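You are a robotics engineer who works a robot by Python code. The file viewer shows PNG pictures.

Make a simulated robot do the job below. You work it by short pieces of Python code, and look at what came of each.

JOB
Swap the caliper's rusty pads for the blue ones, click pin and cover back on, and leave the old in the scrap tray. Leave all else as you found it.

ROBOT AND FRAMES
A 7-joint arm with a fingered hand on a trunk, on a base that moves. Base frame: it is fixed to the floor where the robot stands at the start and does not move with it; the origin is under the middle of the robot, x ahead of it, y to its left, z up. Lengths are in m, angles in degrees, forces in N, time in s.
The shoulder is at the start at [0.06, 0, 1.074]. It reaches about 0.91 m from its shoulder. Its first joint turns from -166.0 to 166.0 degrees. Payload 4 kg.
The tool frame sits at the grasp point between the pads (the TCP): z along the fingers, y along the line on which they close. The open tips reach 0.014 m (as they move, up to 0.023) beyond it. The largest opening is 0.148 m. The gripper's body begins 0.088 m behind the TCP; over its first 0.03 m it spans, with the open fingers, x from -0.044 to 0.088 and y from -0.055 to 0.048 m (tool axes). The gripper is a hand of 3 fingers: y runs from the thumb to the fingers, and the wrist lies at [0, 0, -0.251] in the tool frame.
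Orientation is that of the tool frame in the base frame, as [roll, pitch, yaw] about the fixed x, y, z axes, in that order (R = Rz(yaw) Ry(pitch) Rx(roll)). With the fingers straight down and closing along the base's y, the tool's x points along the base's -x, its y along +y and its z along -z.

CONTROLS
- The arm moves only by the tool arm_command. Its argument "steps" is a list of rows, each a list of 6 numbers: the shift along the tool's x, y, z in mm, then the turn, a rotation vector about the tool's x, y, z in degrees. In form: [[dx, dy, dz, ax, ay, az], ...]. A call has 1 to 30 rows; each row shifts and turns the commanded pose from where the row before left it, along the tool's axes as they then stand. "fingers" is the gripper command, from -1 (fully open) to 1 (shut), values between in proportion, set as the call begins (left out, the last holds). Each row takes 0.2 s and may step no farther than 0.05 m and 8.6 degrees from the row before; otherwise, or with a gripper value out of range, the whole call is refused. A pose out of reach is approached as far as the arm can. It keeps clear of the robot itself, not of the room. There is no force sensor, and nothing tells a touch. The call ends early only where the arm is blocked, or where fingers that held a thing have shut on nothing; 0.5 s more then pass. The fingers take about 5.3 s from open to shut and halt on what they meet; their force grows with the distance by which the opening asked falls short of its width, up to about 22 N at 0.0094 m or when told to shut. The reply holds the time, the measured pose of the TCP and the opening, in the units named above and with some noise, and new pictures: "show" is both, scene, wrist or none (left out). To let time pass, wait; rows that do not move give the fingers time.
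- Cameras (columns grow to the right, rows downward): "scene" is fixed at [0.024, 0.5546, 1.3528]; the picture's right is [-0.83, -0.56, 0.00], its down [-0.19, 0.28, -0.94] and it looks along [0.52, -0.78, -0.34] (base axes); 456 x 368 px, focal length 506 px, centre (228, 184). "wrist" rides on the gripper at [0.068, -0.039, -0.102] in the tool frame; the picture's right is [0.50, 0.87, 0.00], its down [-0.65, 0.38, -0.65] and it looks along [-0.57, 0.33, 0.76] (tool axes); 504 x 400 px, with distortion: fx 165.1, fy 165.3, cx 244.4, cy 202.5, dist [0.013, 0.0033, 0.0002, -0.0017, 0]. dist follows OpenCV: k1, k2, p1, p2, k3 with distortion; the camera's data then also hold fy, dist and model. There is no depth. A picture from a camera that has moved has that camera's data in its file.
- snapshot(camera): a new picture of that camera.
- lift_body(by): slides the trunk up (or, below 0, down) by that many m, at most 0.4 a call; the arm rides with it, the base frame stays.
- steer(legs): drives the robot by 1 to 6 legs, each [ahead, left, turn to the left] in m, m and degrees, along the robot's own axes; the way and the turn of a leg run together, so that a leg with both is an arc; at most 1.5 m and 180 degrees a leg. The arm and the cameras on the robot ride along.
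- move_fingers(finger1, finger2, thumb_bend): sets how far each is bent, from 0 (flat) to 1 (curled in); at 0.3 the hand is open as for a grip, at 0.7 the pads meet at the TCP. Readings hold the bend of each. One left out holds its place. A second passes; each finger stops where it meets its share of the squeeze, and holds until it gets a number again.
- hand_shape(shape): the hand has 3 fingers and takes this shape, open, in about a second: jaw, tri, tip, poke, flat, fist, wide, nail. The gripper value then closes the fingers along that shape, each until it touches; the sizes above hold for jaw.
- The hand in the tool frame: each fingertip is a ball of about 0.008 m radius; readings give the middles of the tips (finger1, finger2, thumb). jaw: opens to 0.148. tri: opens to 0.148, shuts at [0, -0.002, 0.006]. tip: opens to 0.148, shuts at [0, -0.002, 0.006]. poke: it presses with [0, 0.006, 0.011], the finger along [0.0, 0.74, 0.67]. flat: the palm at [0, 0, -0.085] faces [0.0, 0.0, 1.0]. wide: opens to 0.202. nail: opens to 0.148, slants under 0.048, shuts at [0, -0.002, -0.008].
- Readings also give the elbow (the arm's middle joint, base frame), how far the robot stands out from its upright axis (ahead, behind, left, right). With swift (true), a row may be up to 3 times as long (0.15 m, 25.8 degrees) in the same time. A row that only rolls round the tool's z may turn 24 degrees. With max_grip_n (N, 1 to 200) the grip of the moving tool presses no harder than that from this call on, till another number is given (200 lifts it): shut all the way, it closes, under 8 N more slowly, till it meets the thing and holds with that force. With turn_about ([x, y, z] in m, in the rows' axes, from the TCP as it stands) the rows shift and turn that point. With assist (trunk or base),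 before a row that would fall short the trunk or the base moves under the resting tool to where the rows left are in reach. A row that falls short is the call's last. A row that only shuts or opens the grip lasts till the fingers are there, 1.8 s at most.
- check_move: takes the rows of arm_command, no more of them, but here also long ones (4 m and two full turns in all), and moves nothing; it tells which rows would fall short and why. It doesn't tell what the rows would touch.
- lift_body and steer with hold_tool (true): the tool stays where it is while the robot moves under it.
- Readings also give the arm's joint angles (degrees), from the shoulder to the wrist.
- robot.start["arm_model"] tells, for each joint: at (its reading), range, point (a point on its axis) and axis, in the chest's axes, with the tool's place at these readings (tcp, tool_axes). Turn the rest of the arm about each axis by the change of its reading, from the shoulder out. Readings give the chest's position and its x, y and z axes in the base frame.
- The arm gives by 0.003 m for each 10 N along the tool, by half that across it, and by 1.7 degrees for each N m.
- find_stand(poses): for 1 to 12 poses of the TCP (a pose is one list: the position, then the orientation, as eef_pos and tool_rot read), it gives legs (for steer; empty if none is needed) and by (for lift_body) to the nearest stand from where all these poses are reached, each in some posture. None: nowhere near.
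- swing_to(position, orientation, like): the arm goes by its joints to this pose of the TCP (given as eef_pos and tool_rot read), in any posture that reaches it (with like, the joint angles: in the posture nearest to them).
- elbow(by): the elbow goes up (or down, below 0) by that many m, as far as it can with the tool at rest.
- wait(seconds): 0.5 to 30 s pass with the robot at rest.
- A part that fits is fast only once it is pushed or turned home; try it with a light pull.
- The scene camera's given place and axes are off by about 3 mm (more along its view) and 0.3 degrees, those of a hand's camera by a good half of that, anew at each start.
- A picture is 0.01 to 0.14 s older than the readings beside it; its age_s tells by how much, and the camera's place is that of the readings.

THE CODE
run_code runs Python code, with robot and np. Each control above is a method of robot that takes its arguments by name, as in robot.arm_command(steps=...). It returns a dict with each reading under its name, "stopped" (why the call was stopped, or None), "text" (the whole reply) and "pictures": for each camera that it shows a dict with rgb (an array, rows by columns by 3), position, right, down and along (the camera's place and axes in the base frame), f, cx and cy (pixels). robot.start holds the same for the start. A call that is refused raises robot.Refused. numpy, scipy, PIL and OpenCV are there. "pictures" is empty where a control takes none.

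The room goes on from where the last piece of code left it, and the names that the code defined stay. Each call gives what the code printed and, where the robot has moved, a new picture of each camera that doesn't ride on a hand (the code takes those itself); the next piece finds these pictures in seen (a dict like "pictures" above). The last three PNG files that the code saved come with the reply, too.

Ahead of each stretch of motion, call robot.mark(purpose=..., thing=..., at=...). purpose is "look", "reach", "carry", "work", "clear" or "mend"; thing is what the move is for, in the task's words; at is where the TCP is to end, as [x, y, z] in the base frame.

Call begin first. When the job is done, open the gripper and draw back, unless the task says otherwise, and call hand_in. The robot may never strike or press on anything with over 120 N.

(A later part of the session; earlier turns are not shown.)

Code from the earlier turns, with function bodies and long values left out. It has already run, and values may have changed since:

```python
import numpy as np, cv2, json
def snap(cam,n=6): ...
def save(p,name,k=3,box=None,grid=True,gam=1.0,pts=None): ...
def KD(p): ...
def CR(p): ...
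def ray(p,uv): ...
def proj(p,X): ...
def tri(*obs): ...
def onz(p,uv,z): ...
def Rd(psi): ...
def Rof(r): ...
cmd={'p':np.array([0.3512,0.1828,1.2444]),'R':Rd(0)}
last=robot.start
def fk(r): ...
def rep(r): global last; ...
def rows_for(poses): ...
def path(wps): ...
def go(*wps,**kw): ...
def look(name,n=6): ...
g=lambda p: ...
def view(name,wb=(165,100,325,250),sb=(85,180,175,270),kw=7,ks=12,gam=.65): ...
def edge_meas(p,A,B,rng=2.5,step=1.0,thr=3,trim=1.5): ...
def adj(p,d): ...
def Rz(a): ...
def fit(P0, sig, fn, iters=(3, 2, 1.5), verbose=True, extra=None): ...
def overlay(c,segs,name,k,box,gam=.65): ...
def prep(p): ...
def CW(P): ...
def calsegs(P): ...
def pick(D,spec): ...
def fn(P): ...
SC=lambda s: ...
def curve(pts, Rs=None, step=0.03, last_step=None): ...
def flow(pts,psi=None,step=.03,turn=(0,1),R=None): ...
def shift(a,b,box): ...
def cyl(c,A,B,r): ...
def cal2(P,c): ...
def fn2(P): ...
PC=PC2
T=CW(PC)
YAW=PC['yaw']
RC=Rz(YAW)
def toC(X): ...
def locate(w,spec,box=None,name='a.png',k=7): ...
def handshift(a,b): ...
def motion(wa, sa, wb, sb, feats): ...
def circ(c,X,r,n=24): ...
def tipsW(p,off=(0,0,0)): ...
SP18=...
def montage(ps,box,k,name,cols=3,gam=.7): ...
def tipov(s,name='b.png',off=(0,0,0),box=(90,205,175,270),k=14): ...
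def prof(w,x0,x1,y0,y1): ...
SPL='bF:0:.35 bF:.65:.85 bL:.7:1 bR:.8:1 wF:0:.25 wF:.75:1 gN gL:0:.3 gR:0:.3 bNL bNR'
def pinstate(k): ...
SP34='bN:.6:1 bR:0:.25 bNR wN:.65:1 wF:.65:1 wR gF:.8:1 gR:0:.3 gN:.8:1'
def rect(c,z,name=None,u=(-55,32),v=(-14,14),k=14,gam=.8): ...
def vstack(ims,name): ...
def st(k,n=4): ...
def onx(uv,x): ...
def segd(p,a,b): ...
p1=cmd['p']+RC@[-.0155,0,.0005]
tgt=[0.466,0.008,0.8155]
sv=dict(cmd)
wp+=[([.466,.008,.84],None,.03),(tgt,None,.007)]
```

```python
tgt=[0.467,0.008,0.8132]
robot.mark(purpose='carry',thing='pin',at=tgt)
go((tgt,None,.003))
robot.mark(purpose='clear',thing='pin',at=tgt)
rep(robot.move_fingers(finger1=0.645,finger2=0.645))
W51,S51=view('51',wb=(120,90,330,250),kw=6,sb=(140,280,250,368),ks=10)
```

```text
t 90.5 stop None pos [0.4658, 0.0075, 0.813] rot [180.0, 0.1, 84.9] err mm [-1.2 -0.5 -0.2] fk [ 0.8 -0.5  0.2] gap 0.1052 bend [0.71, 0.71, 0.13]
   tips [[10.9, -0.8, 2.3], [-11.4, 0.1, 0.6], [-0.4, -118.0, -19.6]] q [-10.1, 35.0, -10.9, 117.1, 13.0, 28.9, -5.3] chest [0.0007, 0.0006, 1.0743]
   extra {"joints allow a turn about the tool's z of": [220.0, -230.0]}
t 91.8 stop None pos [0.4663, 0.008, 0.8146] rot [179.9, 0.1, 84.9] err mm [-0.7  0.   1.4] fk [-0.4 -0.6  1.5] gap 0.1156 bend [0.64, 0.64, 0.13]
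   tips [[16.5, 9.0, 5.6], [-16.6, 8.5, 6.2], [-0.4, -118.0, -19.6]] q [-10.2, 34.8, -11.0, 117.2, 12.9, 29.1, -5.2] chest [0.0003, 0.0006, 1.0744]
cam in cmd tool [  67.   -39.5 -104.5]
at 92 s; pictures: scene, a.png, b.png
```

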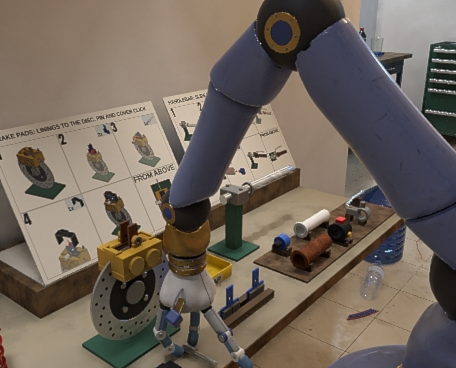

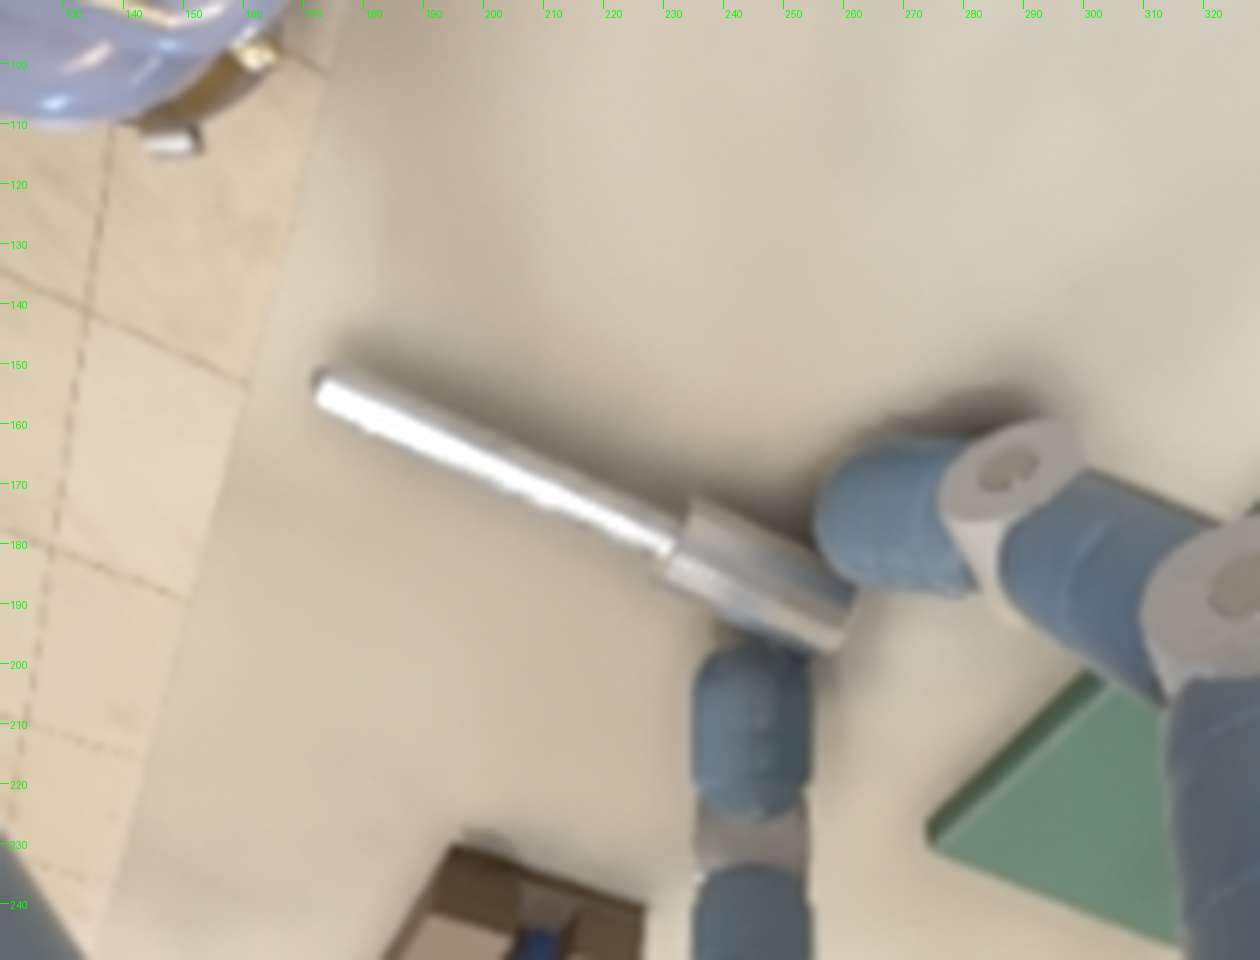

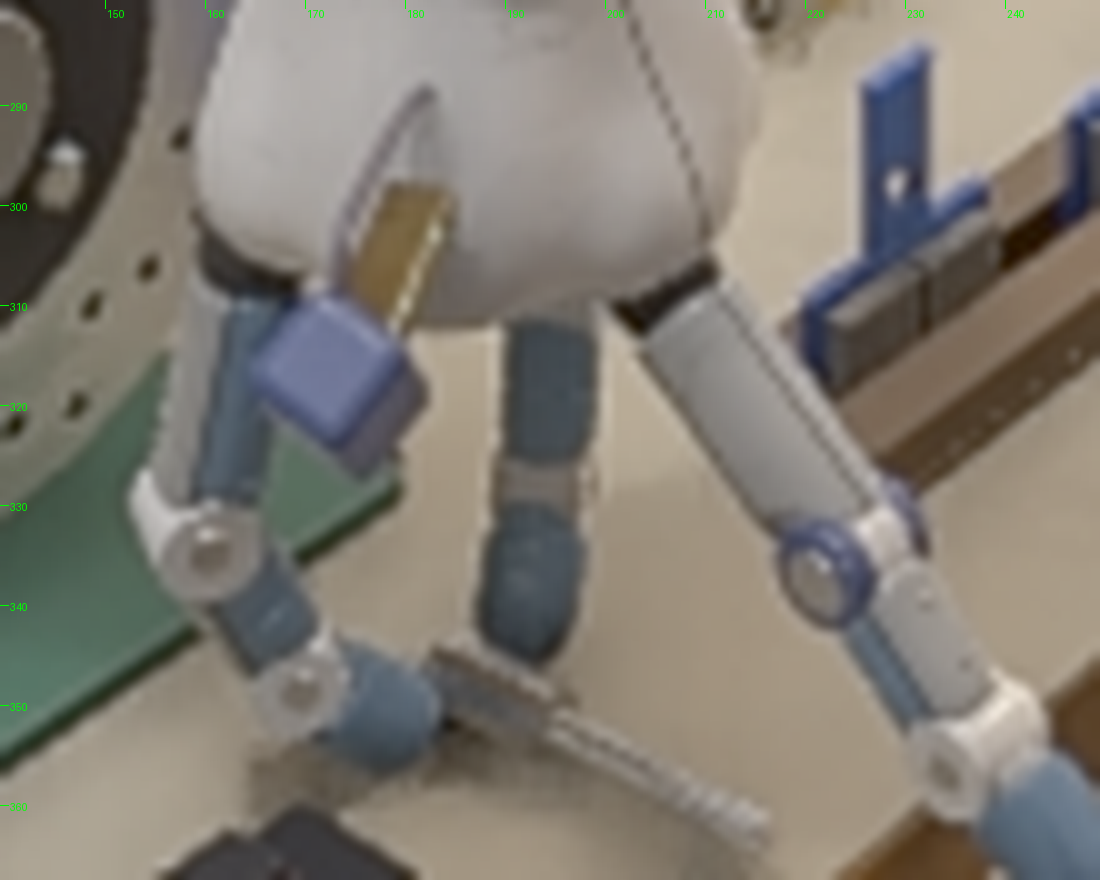

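```python
tgt=T(-18.8,1.0,58)
robot.mark(purpose='reach',thing='rusty pad',at=list(map(float,tgt)))
wp=[([.467,.008,.825],None,.012)];sv=dict(cmd);cmd['p']=np.array(wp[0][0]);wp+=flow([[.467,.012,1.02],[.50,.03,1.062],T(-18.8,1,66)],R=Rd(-90+YAW))+[(tgt,None,.005)];cmd.update(sv)
go(*wp,fingers=0.42,max_grip_n=10)
W52,S52=view('52',wb=(180,80,330,230),kw=8,sb=(85,180,185,280),ks=11)
save(W52,'c.png',3)
```

```text
t 94.7 stop None pos [0.5443, 0.0361, 1.0451] rot [-179.9, 0.1, 84.9] err mm [ 0.3 -1.7 -0.7] fk [ 1.2 -0.4 -0.3] gap 0.0431 bend [0.59, 0.59, 0.58]
   tips [[24.7, 14.1, 5.9], [-25.1, 14.2, 5.9], [0.2, -28.7, 6.3]] q [-14.7, 24.2, -14.2, 85.5, 6.1, 71.1, 4.7] chest [0.0007, 0.0007, 1.0743]
   extra {"joints allow a turn about the tool's z of": [210.0, -190.0]}
cam in cmd tool [  65.8  -39.4 -102. ]
at 95 s; pictures: scene, a.png, b.png, c.png
```

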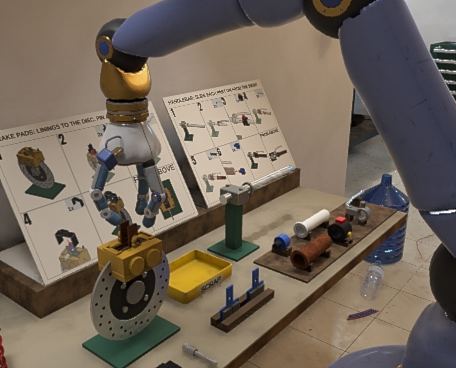

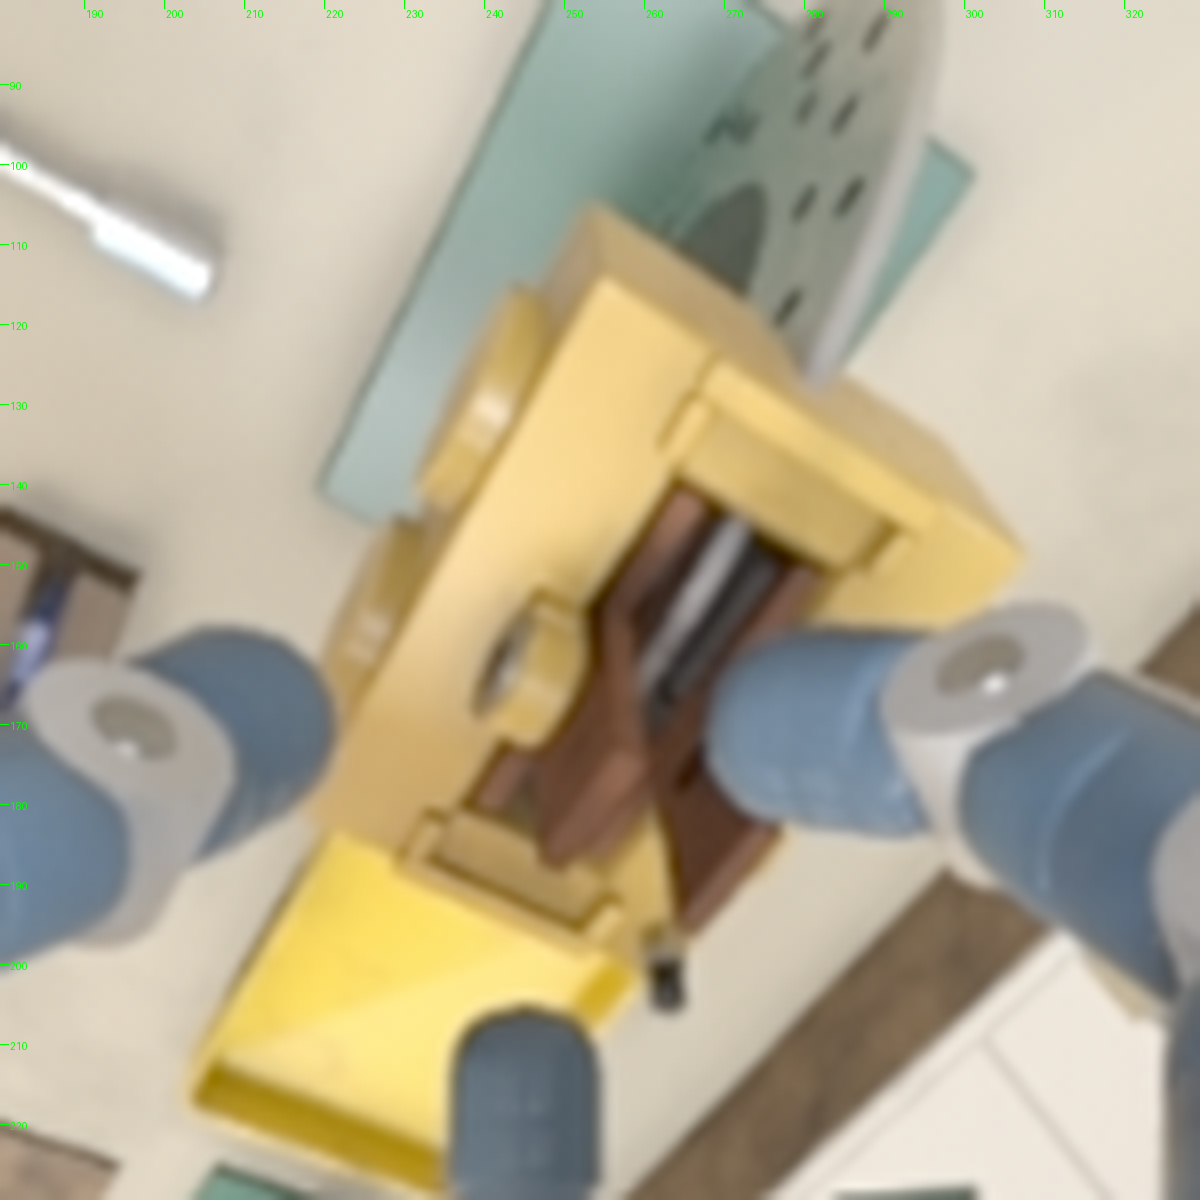

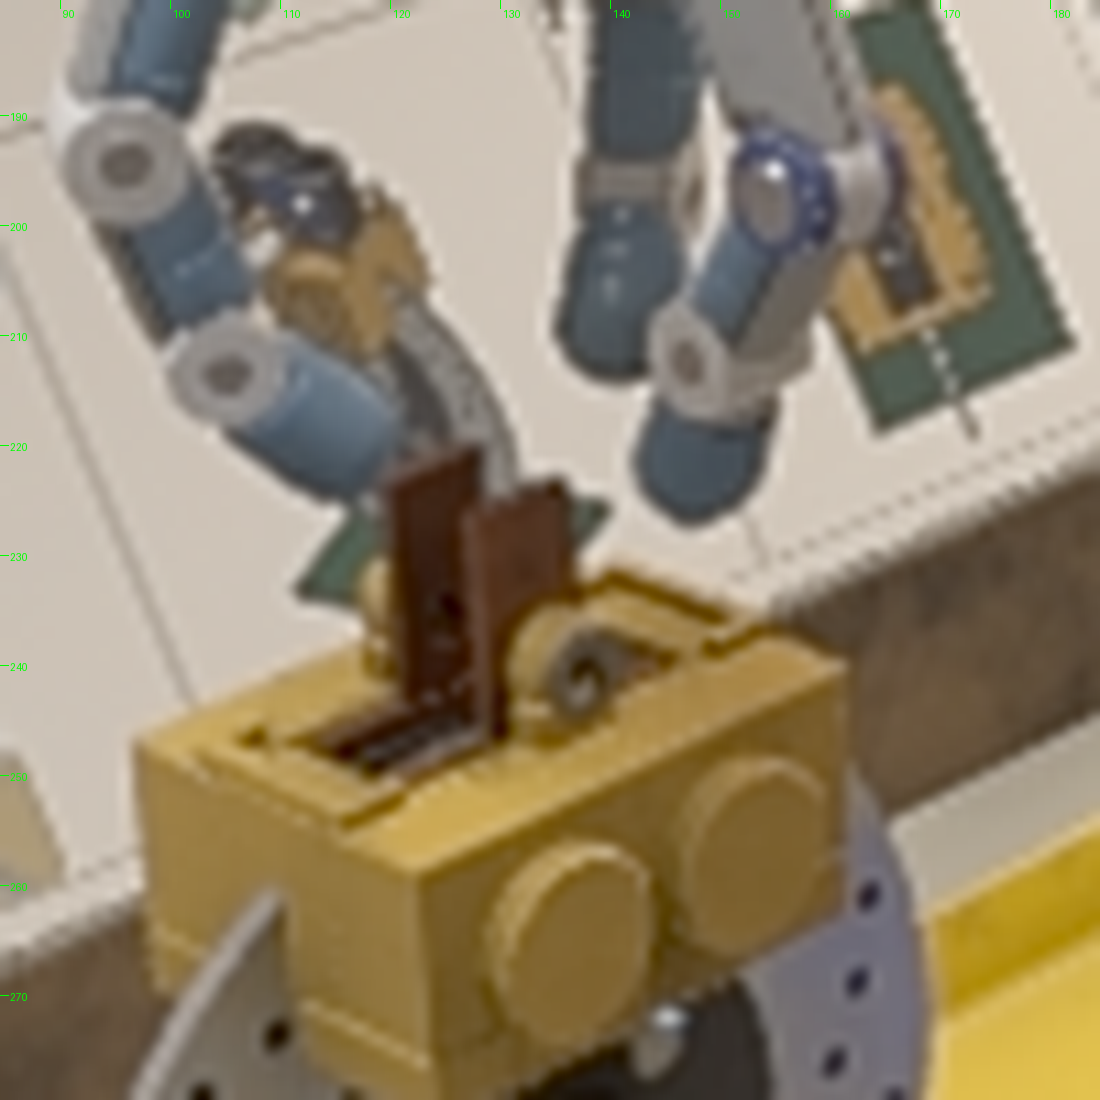

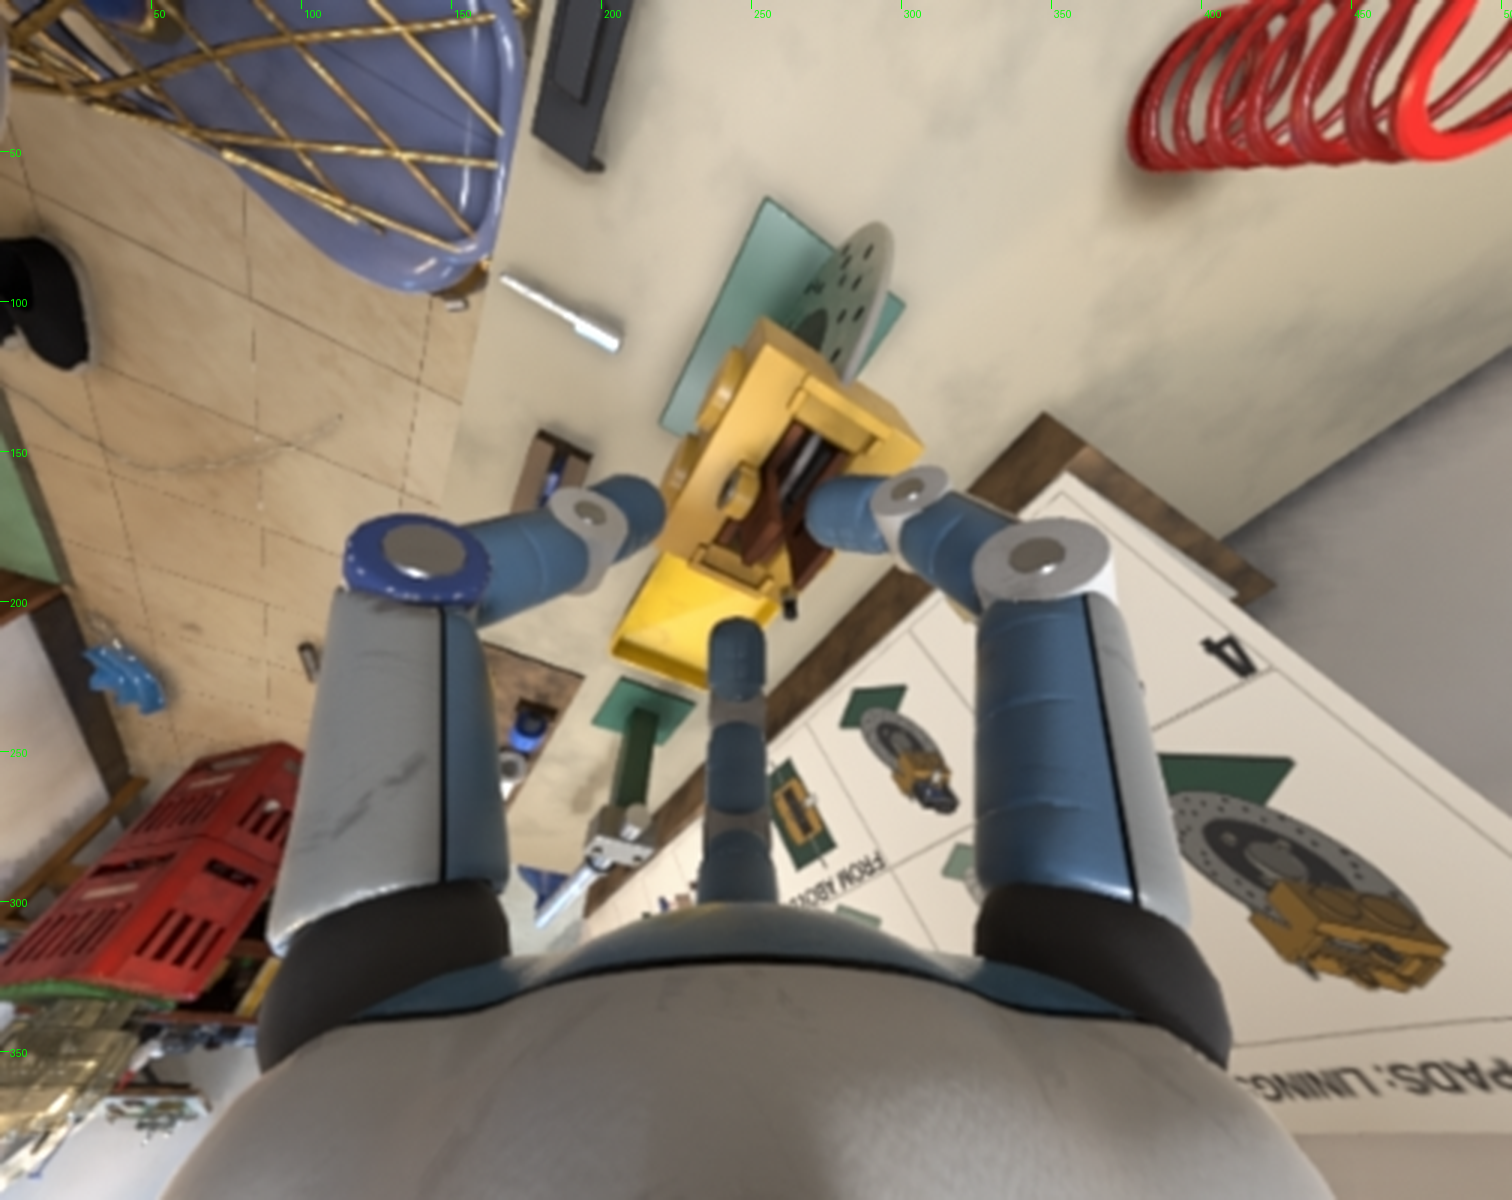

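```python
print(PC)
print(cmd)
W53,S53=look('53',4)
save(W53,'a.png',2); save(S53,'b.png',2)
```

```text
<lambda> (*a)
<lambda> (s)
{'x': np.float64(562.6484500521395), 'y': np.float64(35.098574764608166), 'z': np.float64(987.8491662632576), 'yaw': np.float64(-5.109281254478294), 'ca': np.float64(12.519792520219893), 'cb': np.float64(35.34057010939877), 'ch': np.float64(42.26365842523154), 'bu': np.float64(31.604252371244943), 'bv': np.float64(40.54831846941141), 'ra': np.float64(6.393144550488182), 'rb': np.float64(14.912493559081524), 'rh': np.float64(53.33685846910408), 'g0': np.float64(-41.23665699703962), 'g1': np.float64(58.95434717969011), 'gv': np.float64(70.0360775688738), 'gz': np.float64(-179.97187237345295), 's_0': np.float64(0.8705539198570165), 's_1': np.float64(1.7063775915997783), 's_2': np.float64(1.0553269351394068), 's_3': np.float64(-0.055926072345164994), 's_4': np.float64(0.21242781069631683), 's_5': np.float64(-0.09388014889783994), 'w1_0': np.float64(0.45434105781633327), 'w1_1': np.float64(-0.13488941685857403), 'w1_2': np.float64(-0.8799576691474673), 'w1_3': np.float64(-0.10356165226265372), 'w1_4': np.float64(0.05202482198372961), 'w1_5': np.float64(-0.10312408082626148), 'w2_0': np.float64(-1.1348607564513555), 'w2_1': np.float64(-0.4683733932014684), 'w2_2': np.float64(2.1301278757407363), 'w2_3': np.float64(0.07102544134768986), 'w2_4': np.float64(0.07713868195649018), 'w2_5': np.float64(0.29099885063071373), 'w4_0': np.float64(-0.19799891500306938), 'w4_1': np.float64(0.35088358032578615), 'w4_2': np.float64(0.030110765777865388), 'w4_3': np.float64(0.05061110932745547), 'w4_4': np.float64(0.13449669663320366), 'w4_5': np.float64(-0.01093081590811598), 'pv': np.float64(0.4474502154747305), 'pz': np.float64(12.494949738274096), 'pr': np.float64(5.923340796656487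), 'pe': np.float64(-47.10214363298143), 'pi': np.float64(-22.353666556412907), 'wu': np.float64(13.161461378330692), 'wv': np.float64(27.240387825088117), 'tw': np.float64(8.873950521470572), 'tz': np.float64(36.07396601304921), 'th': np.float64(3.015058883026328), 'un': np.float64(-9.176203795600273), 'uf': np.float64(9.399639869220685), 'w12_0': np.float64(0.7644937480773035), 'w12_1': np.float64(-0.017796934505670055), 'w12_2': np.float64(-1.4794393783635713), 'w12_3': np.float64(0.09548227203961246), 'w12_4': np.float64(0.09880632711842356), 'w12_5': np.float64(-0.06395518056116065)}
{'p': array([0.544 , 0.0378, 1.0458]), 'R': array([[ 0.0891,  0.996 ,  0.    ],
       [ 0.996 , -0.0891,  0.    ],
       [ 0.    ,  0.    , -1.    ]])}
at 95 s; pictures: a.png, b.png
```

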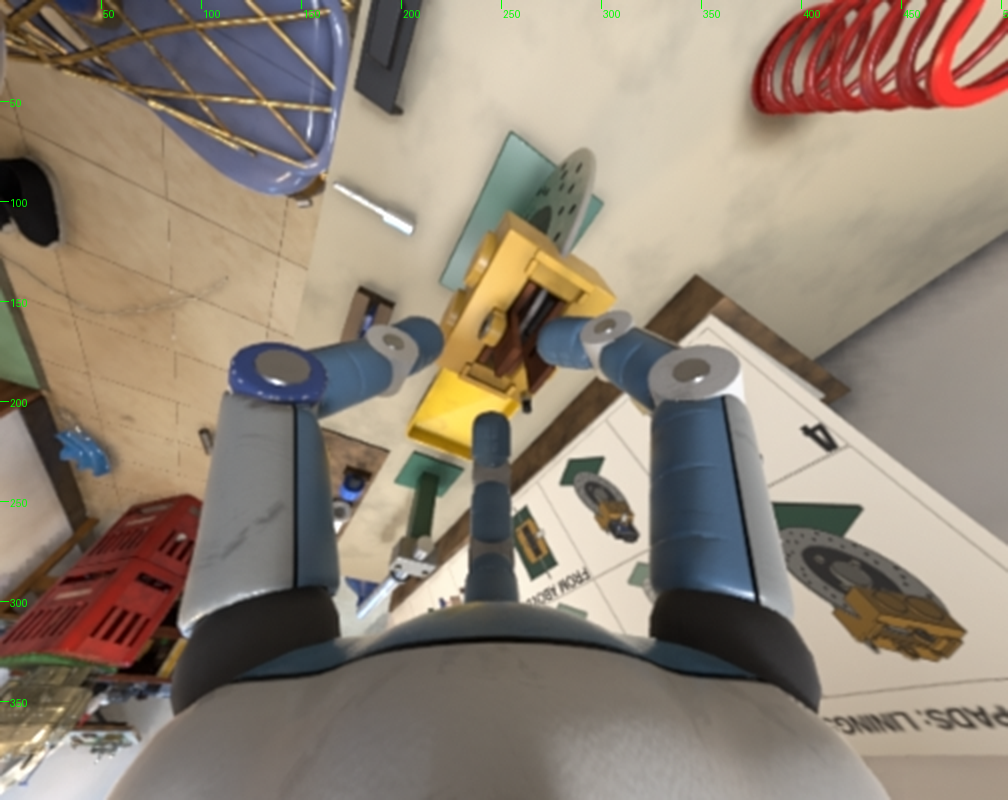

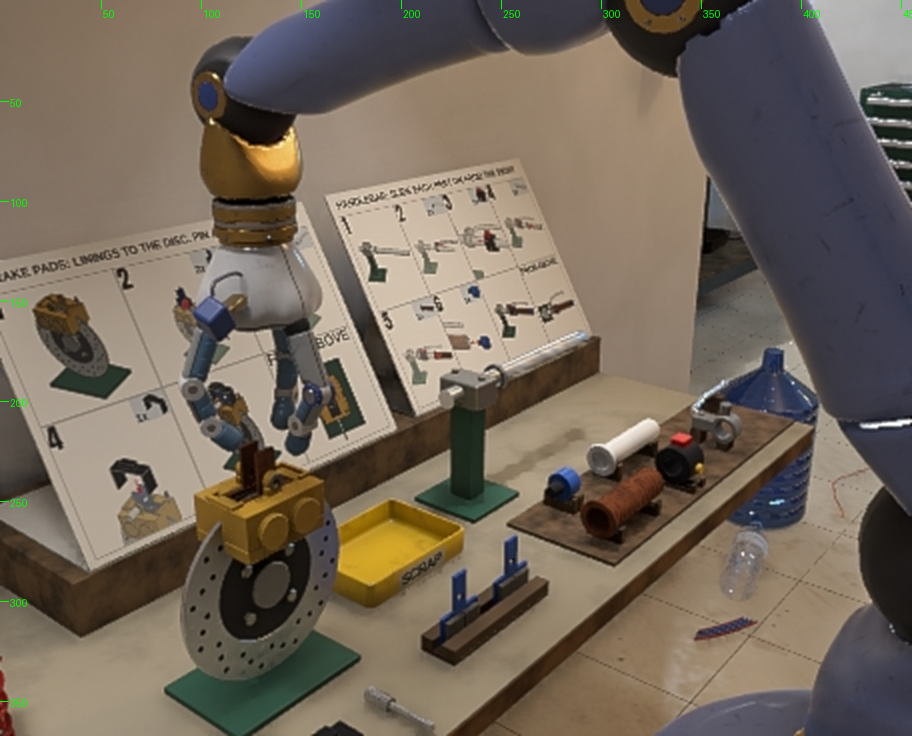

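```python
SP95='bN:0:.4 bN:.8:1 bF:0:.1 bL:0:.25 bR:0:.25 bNL bFL gN gL:0:.3 wN:0:.25 wL:0:.7'
print(SP18, SPL, SP34)
c53=locate(W53,SP95,box=(200,60,330,230),k=6)
print(c53.get('tcp'))
tipov(S53)
```

```text
bN:.2:.4 bN:.6:.75 bF:0:.35 bF:.65:.85 bL:.5:1 bR:.6:1 p1 p2 wN:0:.3 wN:.7:1 wF:0:.25 wF:.75:1 wL wR gN gL:0:.3 gR:0:.3 bF:0:.35 bF:.65:.85 bL:.7:1 bR:.8:1 wF:0:.25 wF:.75:1 gN gL:0:.3 gR:0:.3 bNL bNR bN:.6:1 bR:0:.25 bNR wN:.65:1 wF:.65:1 wR gF:.8:1 gR:0:.3 gN:.8:1
c0=0.76(0.24) c1=0.32(0.23) c2=0.29(0.29) c3=-0.01(0.06) c4=0.03(0.06) c5=0.10(0.08)
rms px [0.13]
tcp in caliper [-18.55  -0.59  57.66] cmd [-18.8   1.   58. ] rot err [0.07 0.16 0.21]
[0.5441 0.0362 1.0455]
at 95 s; pictures: a.png, b.png
```

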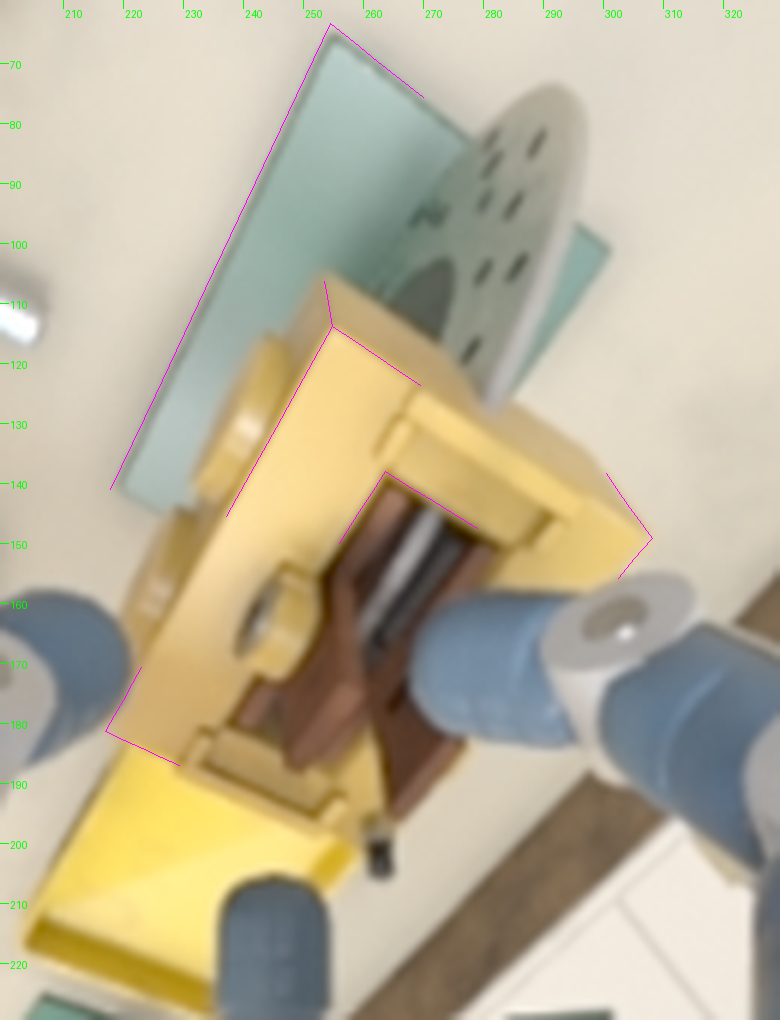

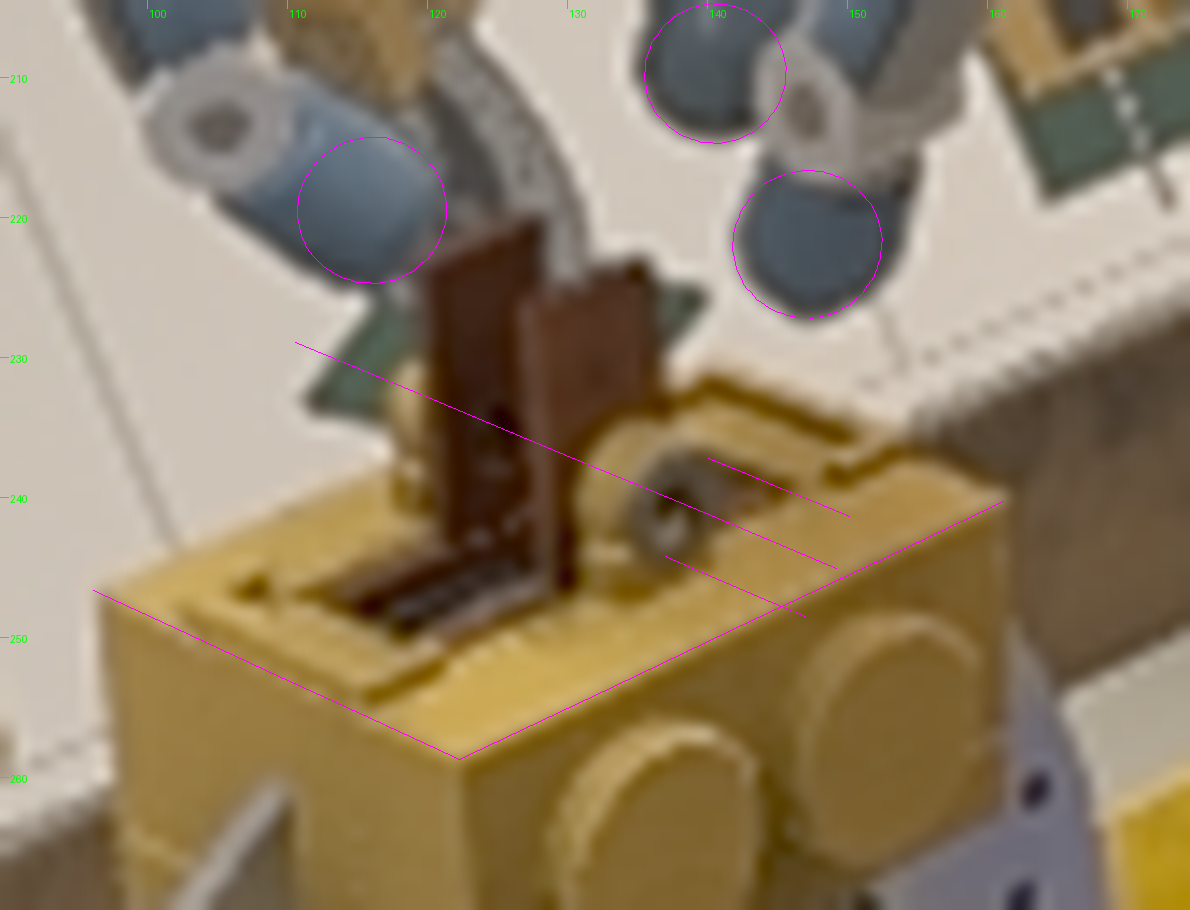

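```python
tgt=T(-19.0,1.7,35.3)
robot.mark(purpose='reach',thing='near rusty pad',at=list(map(float,tgt)))
r=go((tgt,None,0.008))
r=robot.move_fingers(finger1=0.75,finger2=0.75); rep(r)
W54,S54=look('54',4)
c54=locate(W54,'bN:0:.4 bF:0:.1 bL:0:.25 bNL bFL gN gL:0:.3 wN:0:.2 wL:0:.7',box=(200,60,330,230),k=6)
tipov(S54)
```

```text
t 95.7 stop None pos [0.5439, 0.0378, 1.0229] rot [180.0, 0.1, 84.9] err mm [ 0.  -0.7 -0.2] fk [-0.1 -1.2 -0.8] gap 0.0431 bend [0.59, 0.59, 0.58]
   tips [[24.7, 14.1, 5.9], [-25.1, 14.2, 5.9], [0.2, -28.7, 6.3]] q [-14.6, 25.0, -13.9, 88.5, 6.3, 67.3, 4.5] chest [0.0006, 0.0007, 1.0743]
   extra {"joints allow a turn about the tool's z of": [210.0, -190.0]}
t 97.0 stop None pos [0.544, 0.0378, 1.023] rot [180.0, 0.1, 84.9] err mm [ 0.1 -0.7 -0.1] fk [-0.  -1.2  0. ] gap 0.0248 bend [0.65, 0.65, 0.58]
   tips [[15.3, 8.1, 6.1], [-15.9, 7.6, 5.4], [0.2, -28.7, 6.3]] q [-14.6, 24.9, -13.9, 88.5, 6.3, 67.3, 4.5] chest [0.0006, 0.0007, 1.0743]
c0=0.58(0.22) c1=-0.09(0.22) c2=0.03(0.29) c3=0.09(0.06) c4=0.04(0.06) c5=0.01(0.09)
rms px [0.07]
tcp in caliper [-20.25  -0.45  35.  ] cmd [-19.    1.7  35.3] rot err [0.05 0.03 0.11]
at 97 s; pictures: scene, a.png, b.png
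```

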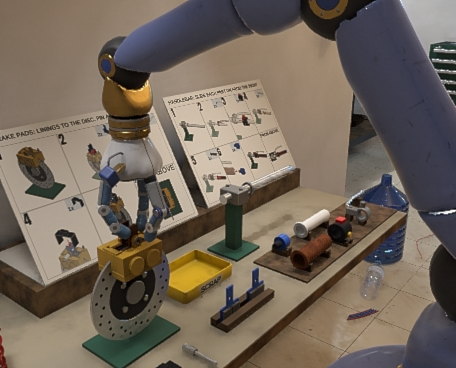

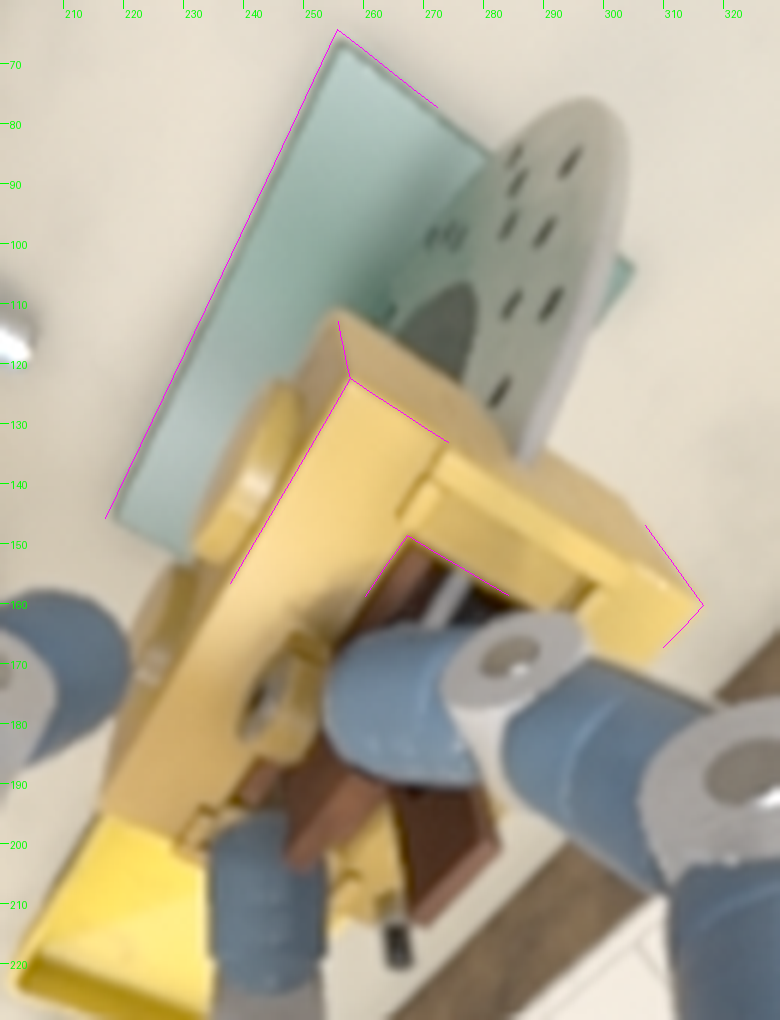

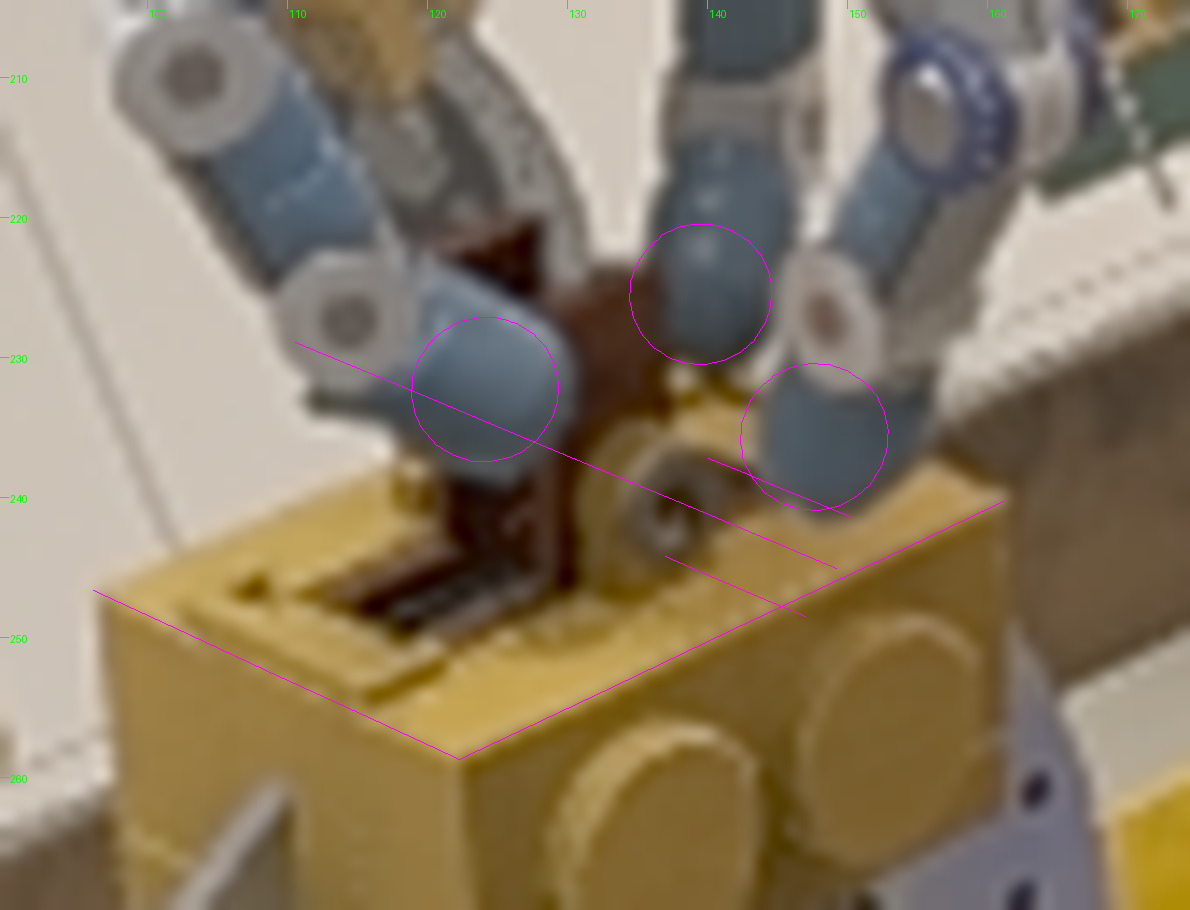

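```python
tgt=T(-16.3,1.9,48)
robot.mark(purpose='work',thing='near rusty pad (pull out of the caliper)',at=list(map(float,tgt)))
r=go((T(-16.5,1.9,36.3),None,0.004),(tgt,None,0.004))
W55,S55=look('55',4)
c55=locate(W55,'bN:0:.4 bF:0:.1 bL:0:.25 bNL bFL gN gL:0:.3 wL:0:.7',box=(200,100,330,240),k=7)
tipov(S55,box=(90,195,175,260))
```

```text
t 98.1 stop None pos [0.5462, 0.038, 1.0371] rot [180.0, 0.1, 84.9] err mm [-0.4 -0.4  1.3] fk [0.7 0.3 1. ] gap 0.0243 bend [0.66, 0.65, 0.58]
   tips [[15.5, 6.7, 6.3], [-15.9, 7.6, 5.4], [0.2, -28.7, 6.3]] q [-14.6, 24.9, -13.9, 86.0, 6.2, 69.8, 4.8] chest [0.0005, 0.0006, 1.0743]
   extra {"joints allow a turn about the tool's z of": [200.0, -190.0]}
c0=-0.44(0.25) c1=0.04(0.24) c2=-0.80(0.33) c3=0.03(0.06) c4=0.04(0.07) c5=0.05(0.09)
rms px [0.1]
tcp in caliper [-16.91   1.22  48.75] cmd [-16.3   1.9  48. ] rot err [ 0.   -0.    0.12]
at 98 s; pictures: scene, a.png, b.png
```

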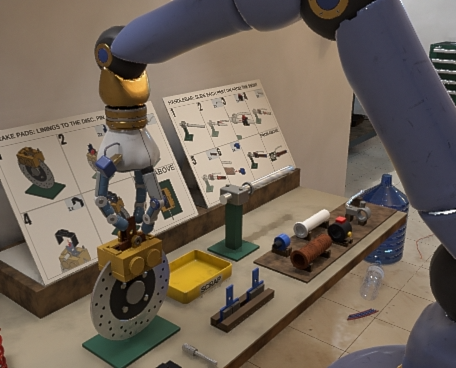

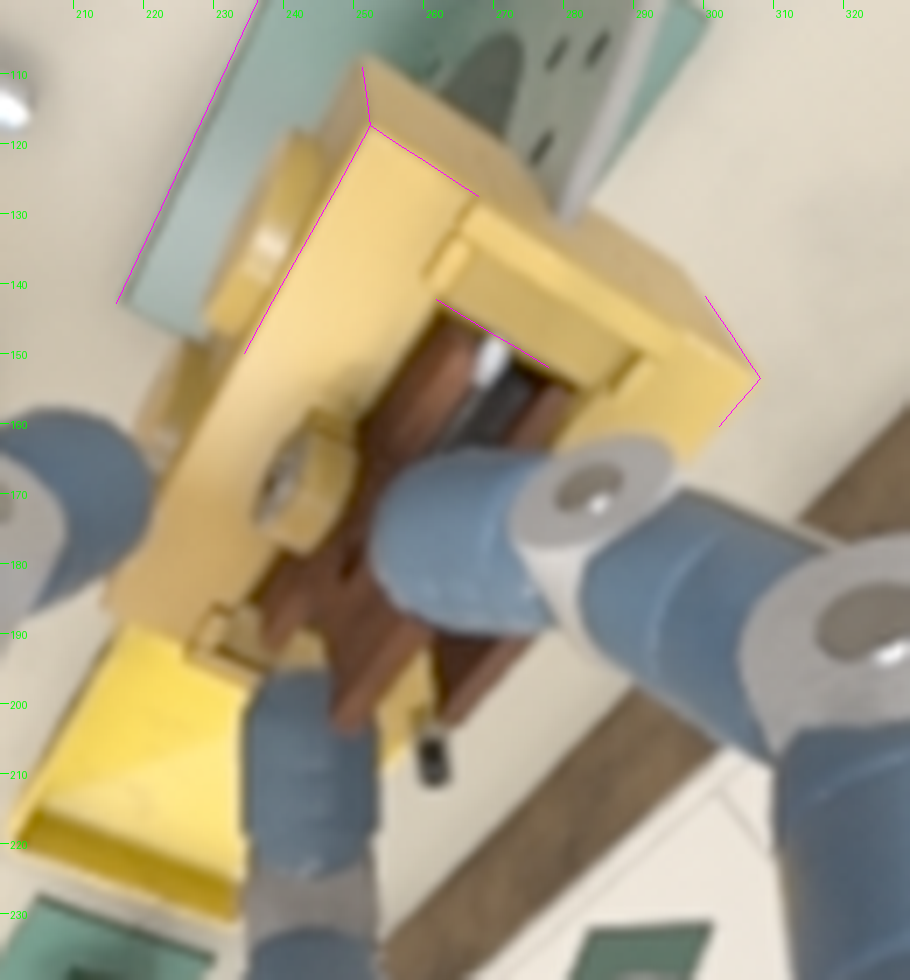

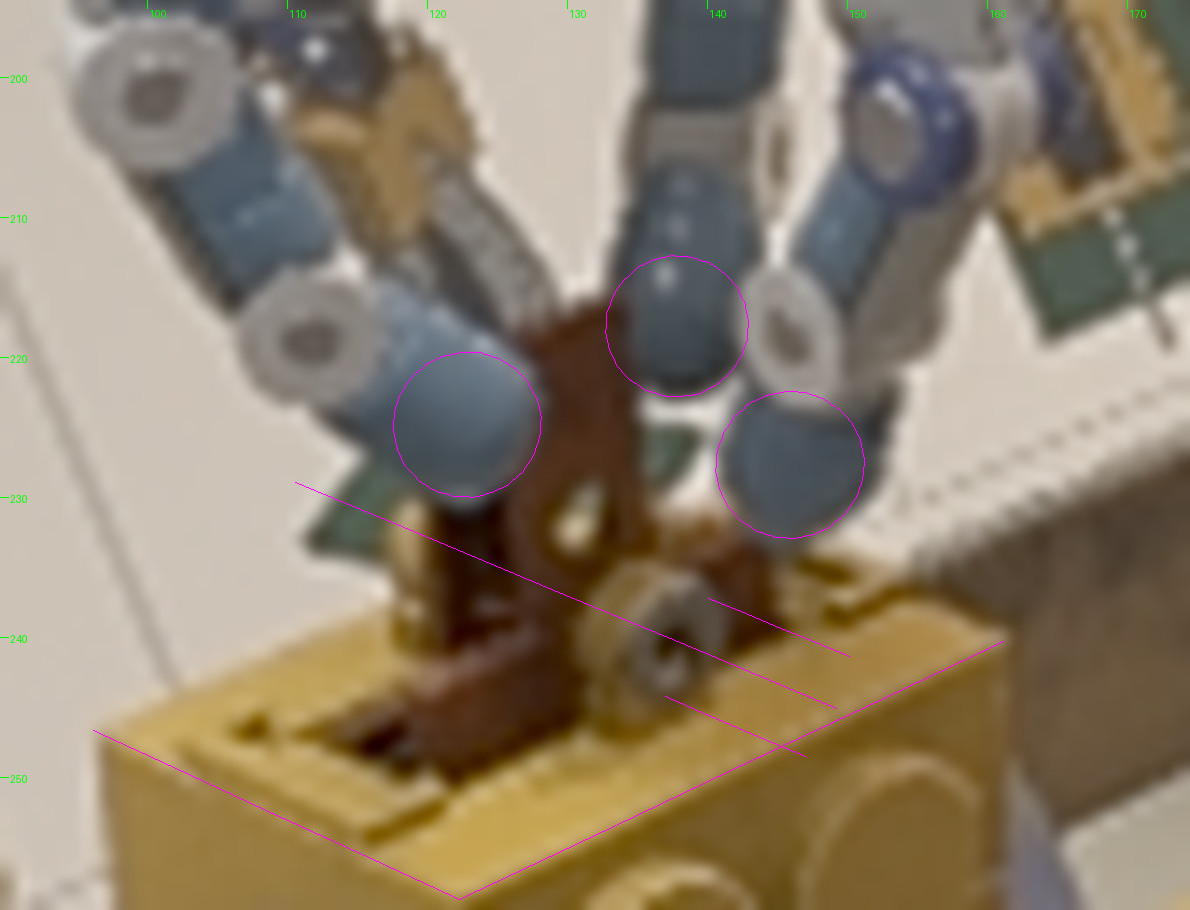

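```python
s=SC(S53)
save(S53,'b.png',8,box=(155,235,245,315))
for nm,uv in dict(fl=(184.5,292),fr=(231.5,264),br=(196.5,249.5)).items(): print(nm,onz(s,uv,0.828).round(4))
tgt=T(-16.3,1.2,84)
robot.mark(purpose='work',thing='near rusty pad (pull out of the caliper)',at=list(map(float,tgt)))
r=go((T(-16.3,1.2,68),None,0.007),(tgt,None,0.012))
W56,S56=look('56',4)
save(W56,'a.png',7,box=(200,100,330,240),gam=.7); save(S56,'c.png',12,box=(90,170,175,260),gam=.7)
```

```text
fl [ 0.5625 -0.1009  0.828 ]
fr [ 0.5484 -0.244   0.828 ]
br [ 0.6506 -0.2557  0.828 ]
t 99.5 stop None pos [0.5472, 0.0368, 1.0731] rot [180.0, 0.1, 84.9] err mm [ 0.7 -0.9  1.3] fk [ 1.1 -1.9  0.6] gap 0.0243 bend [0.66, 0.65, 0.58]
   tips [[15.5, 6.7, 6.3], [-15.9, 7.6, 5.4], [0.2, -28.7, 6.3]] q [-14.2, 23.7, -14.0, 81.4, 5.7, 75.6, 4.9] chest [0.0006, 0.0006, 1.0743]
   extra {"joints allow a turn about the tool's z of": [200.0, -190.0]}
at 99 s; pictures: scene, b.png, a.png, c.png
```

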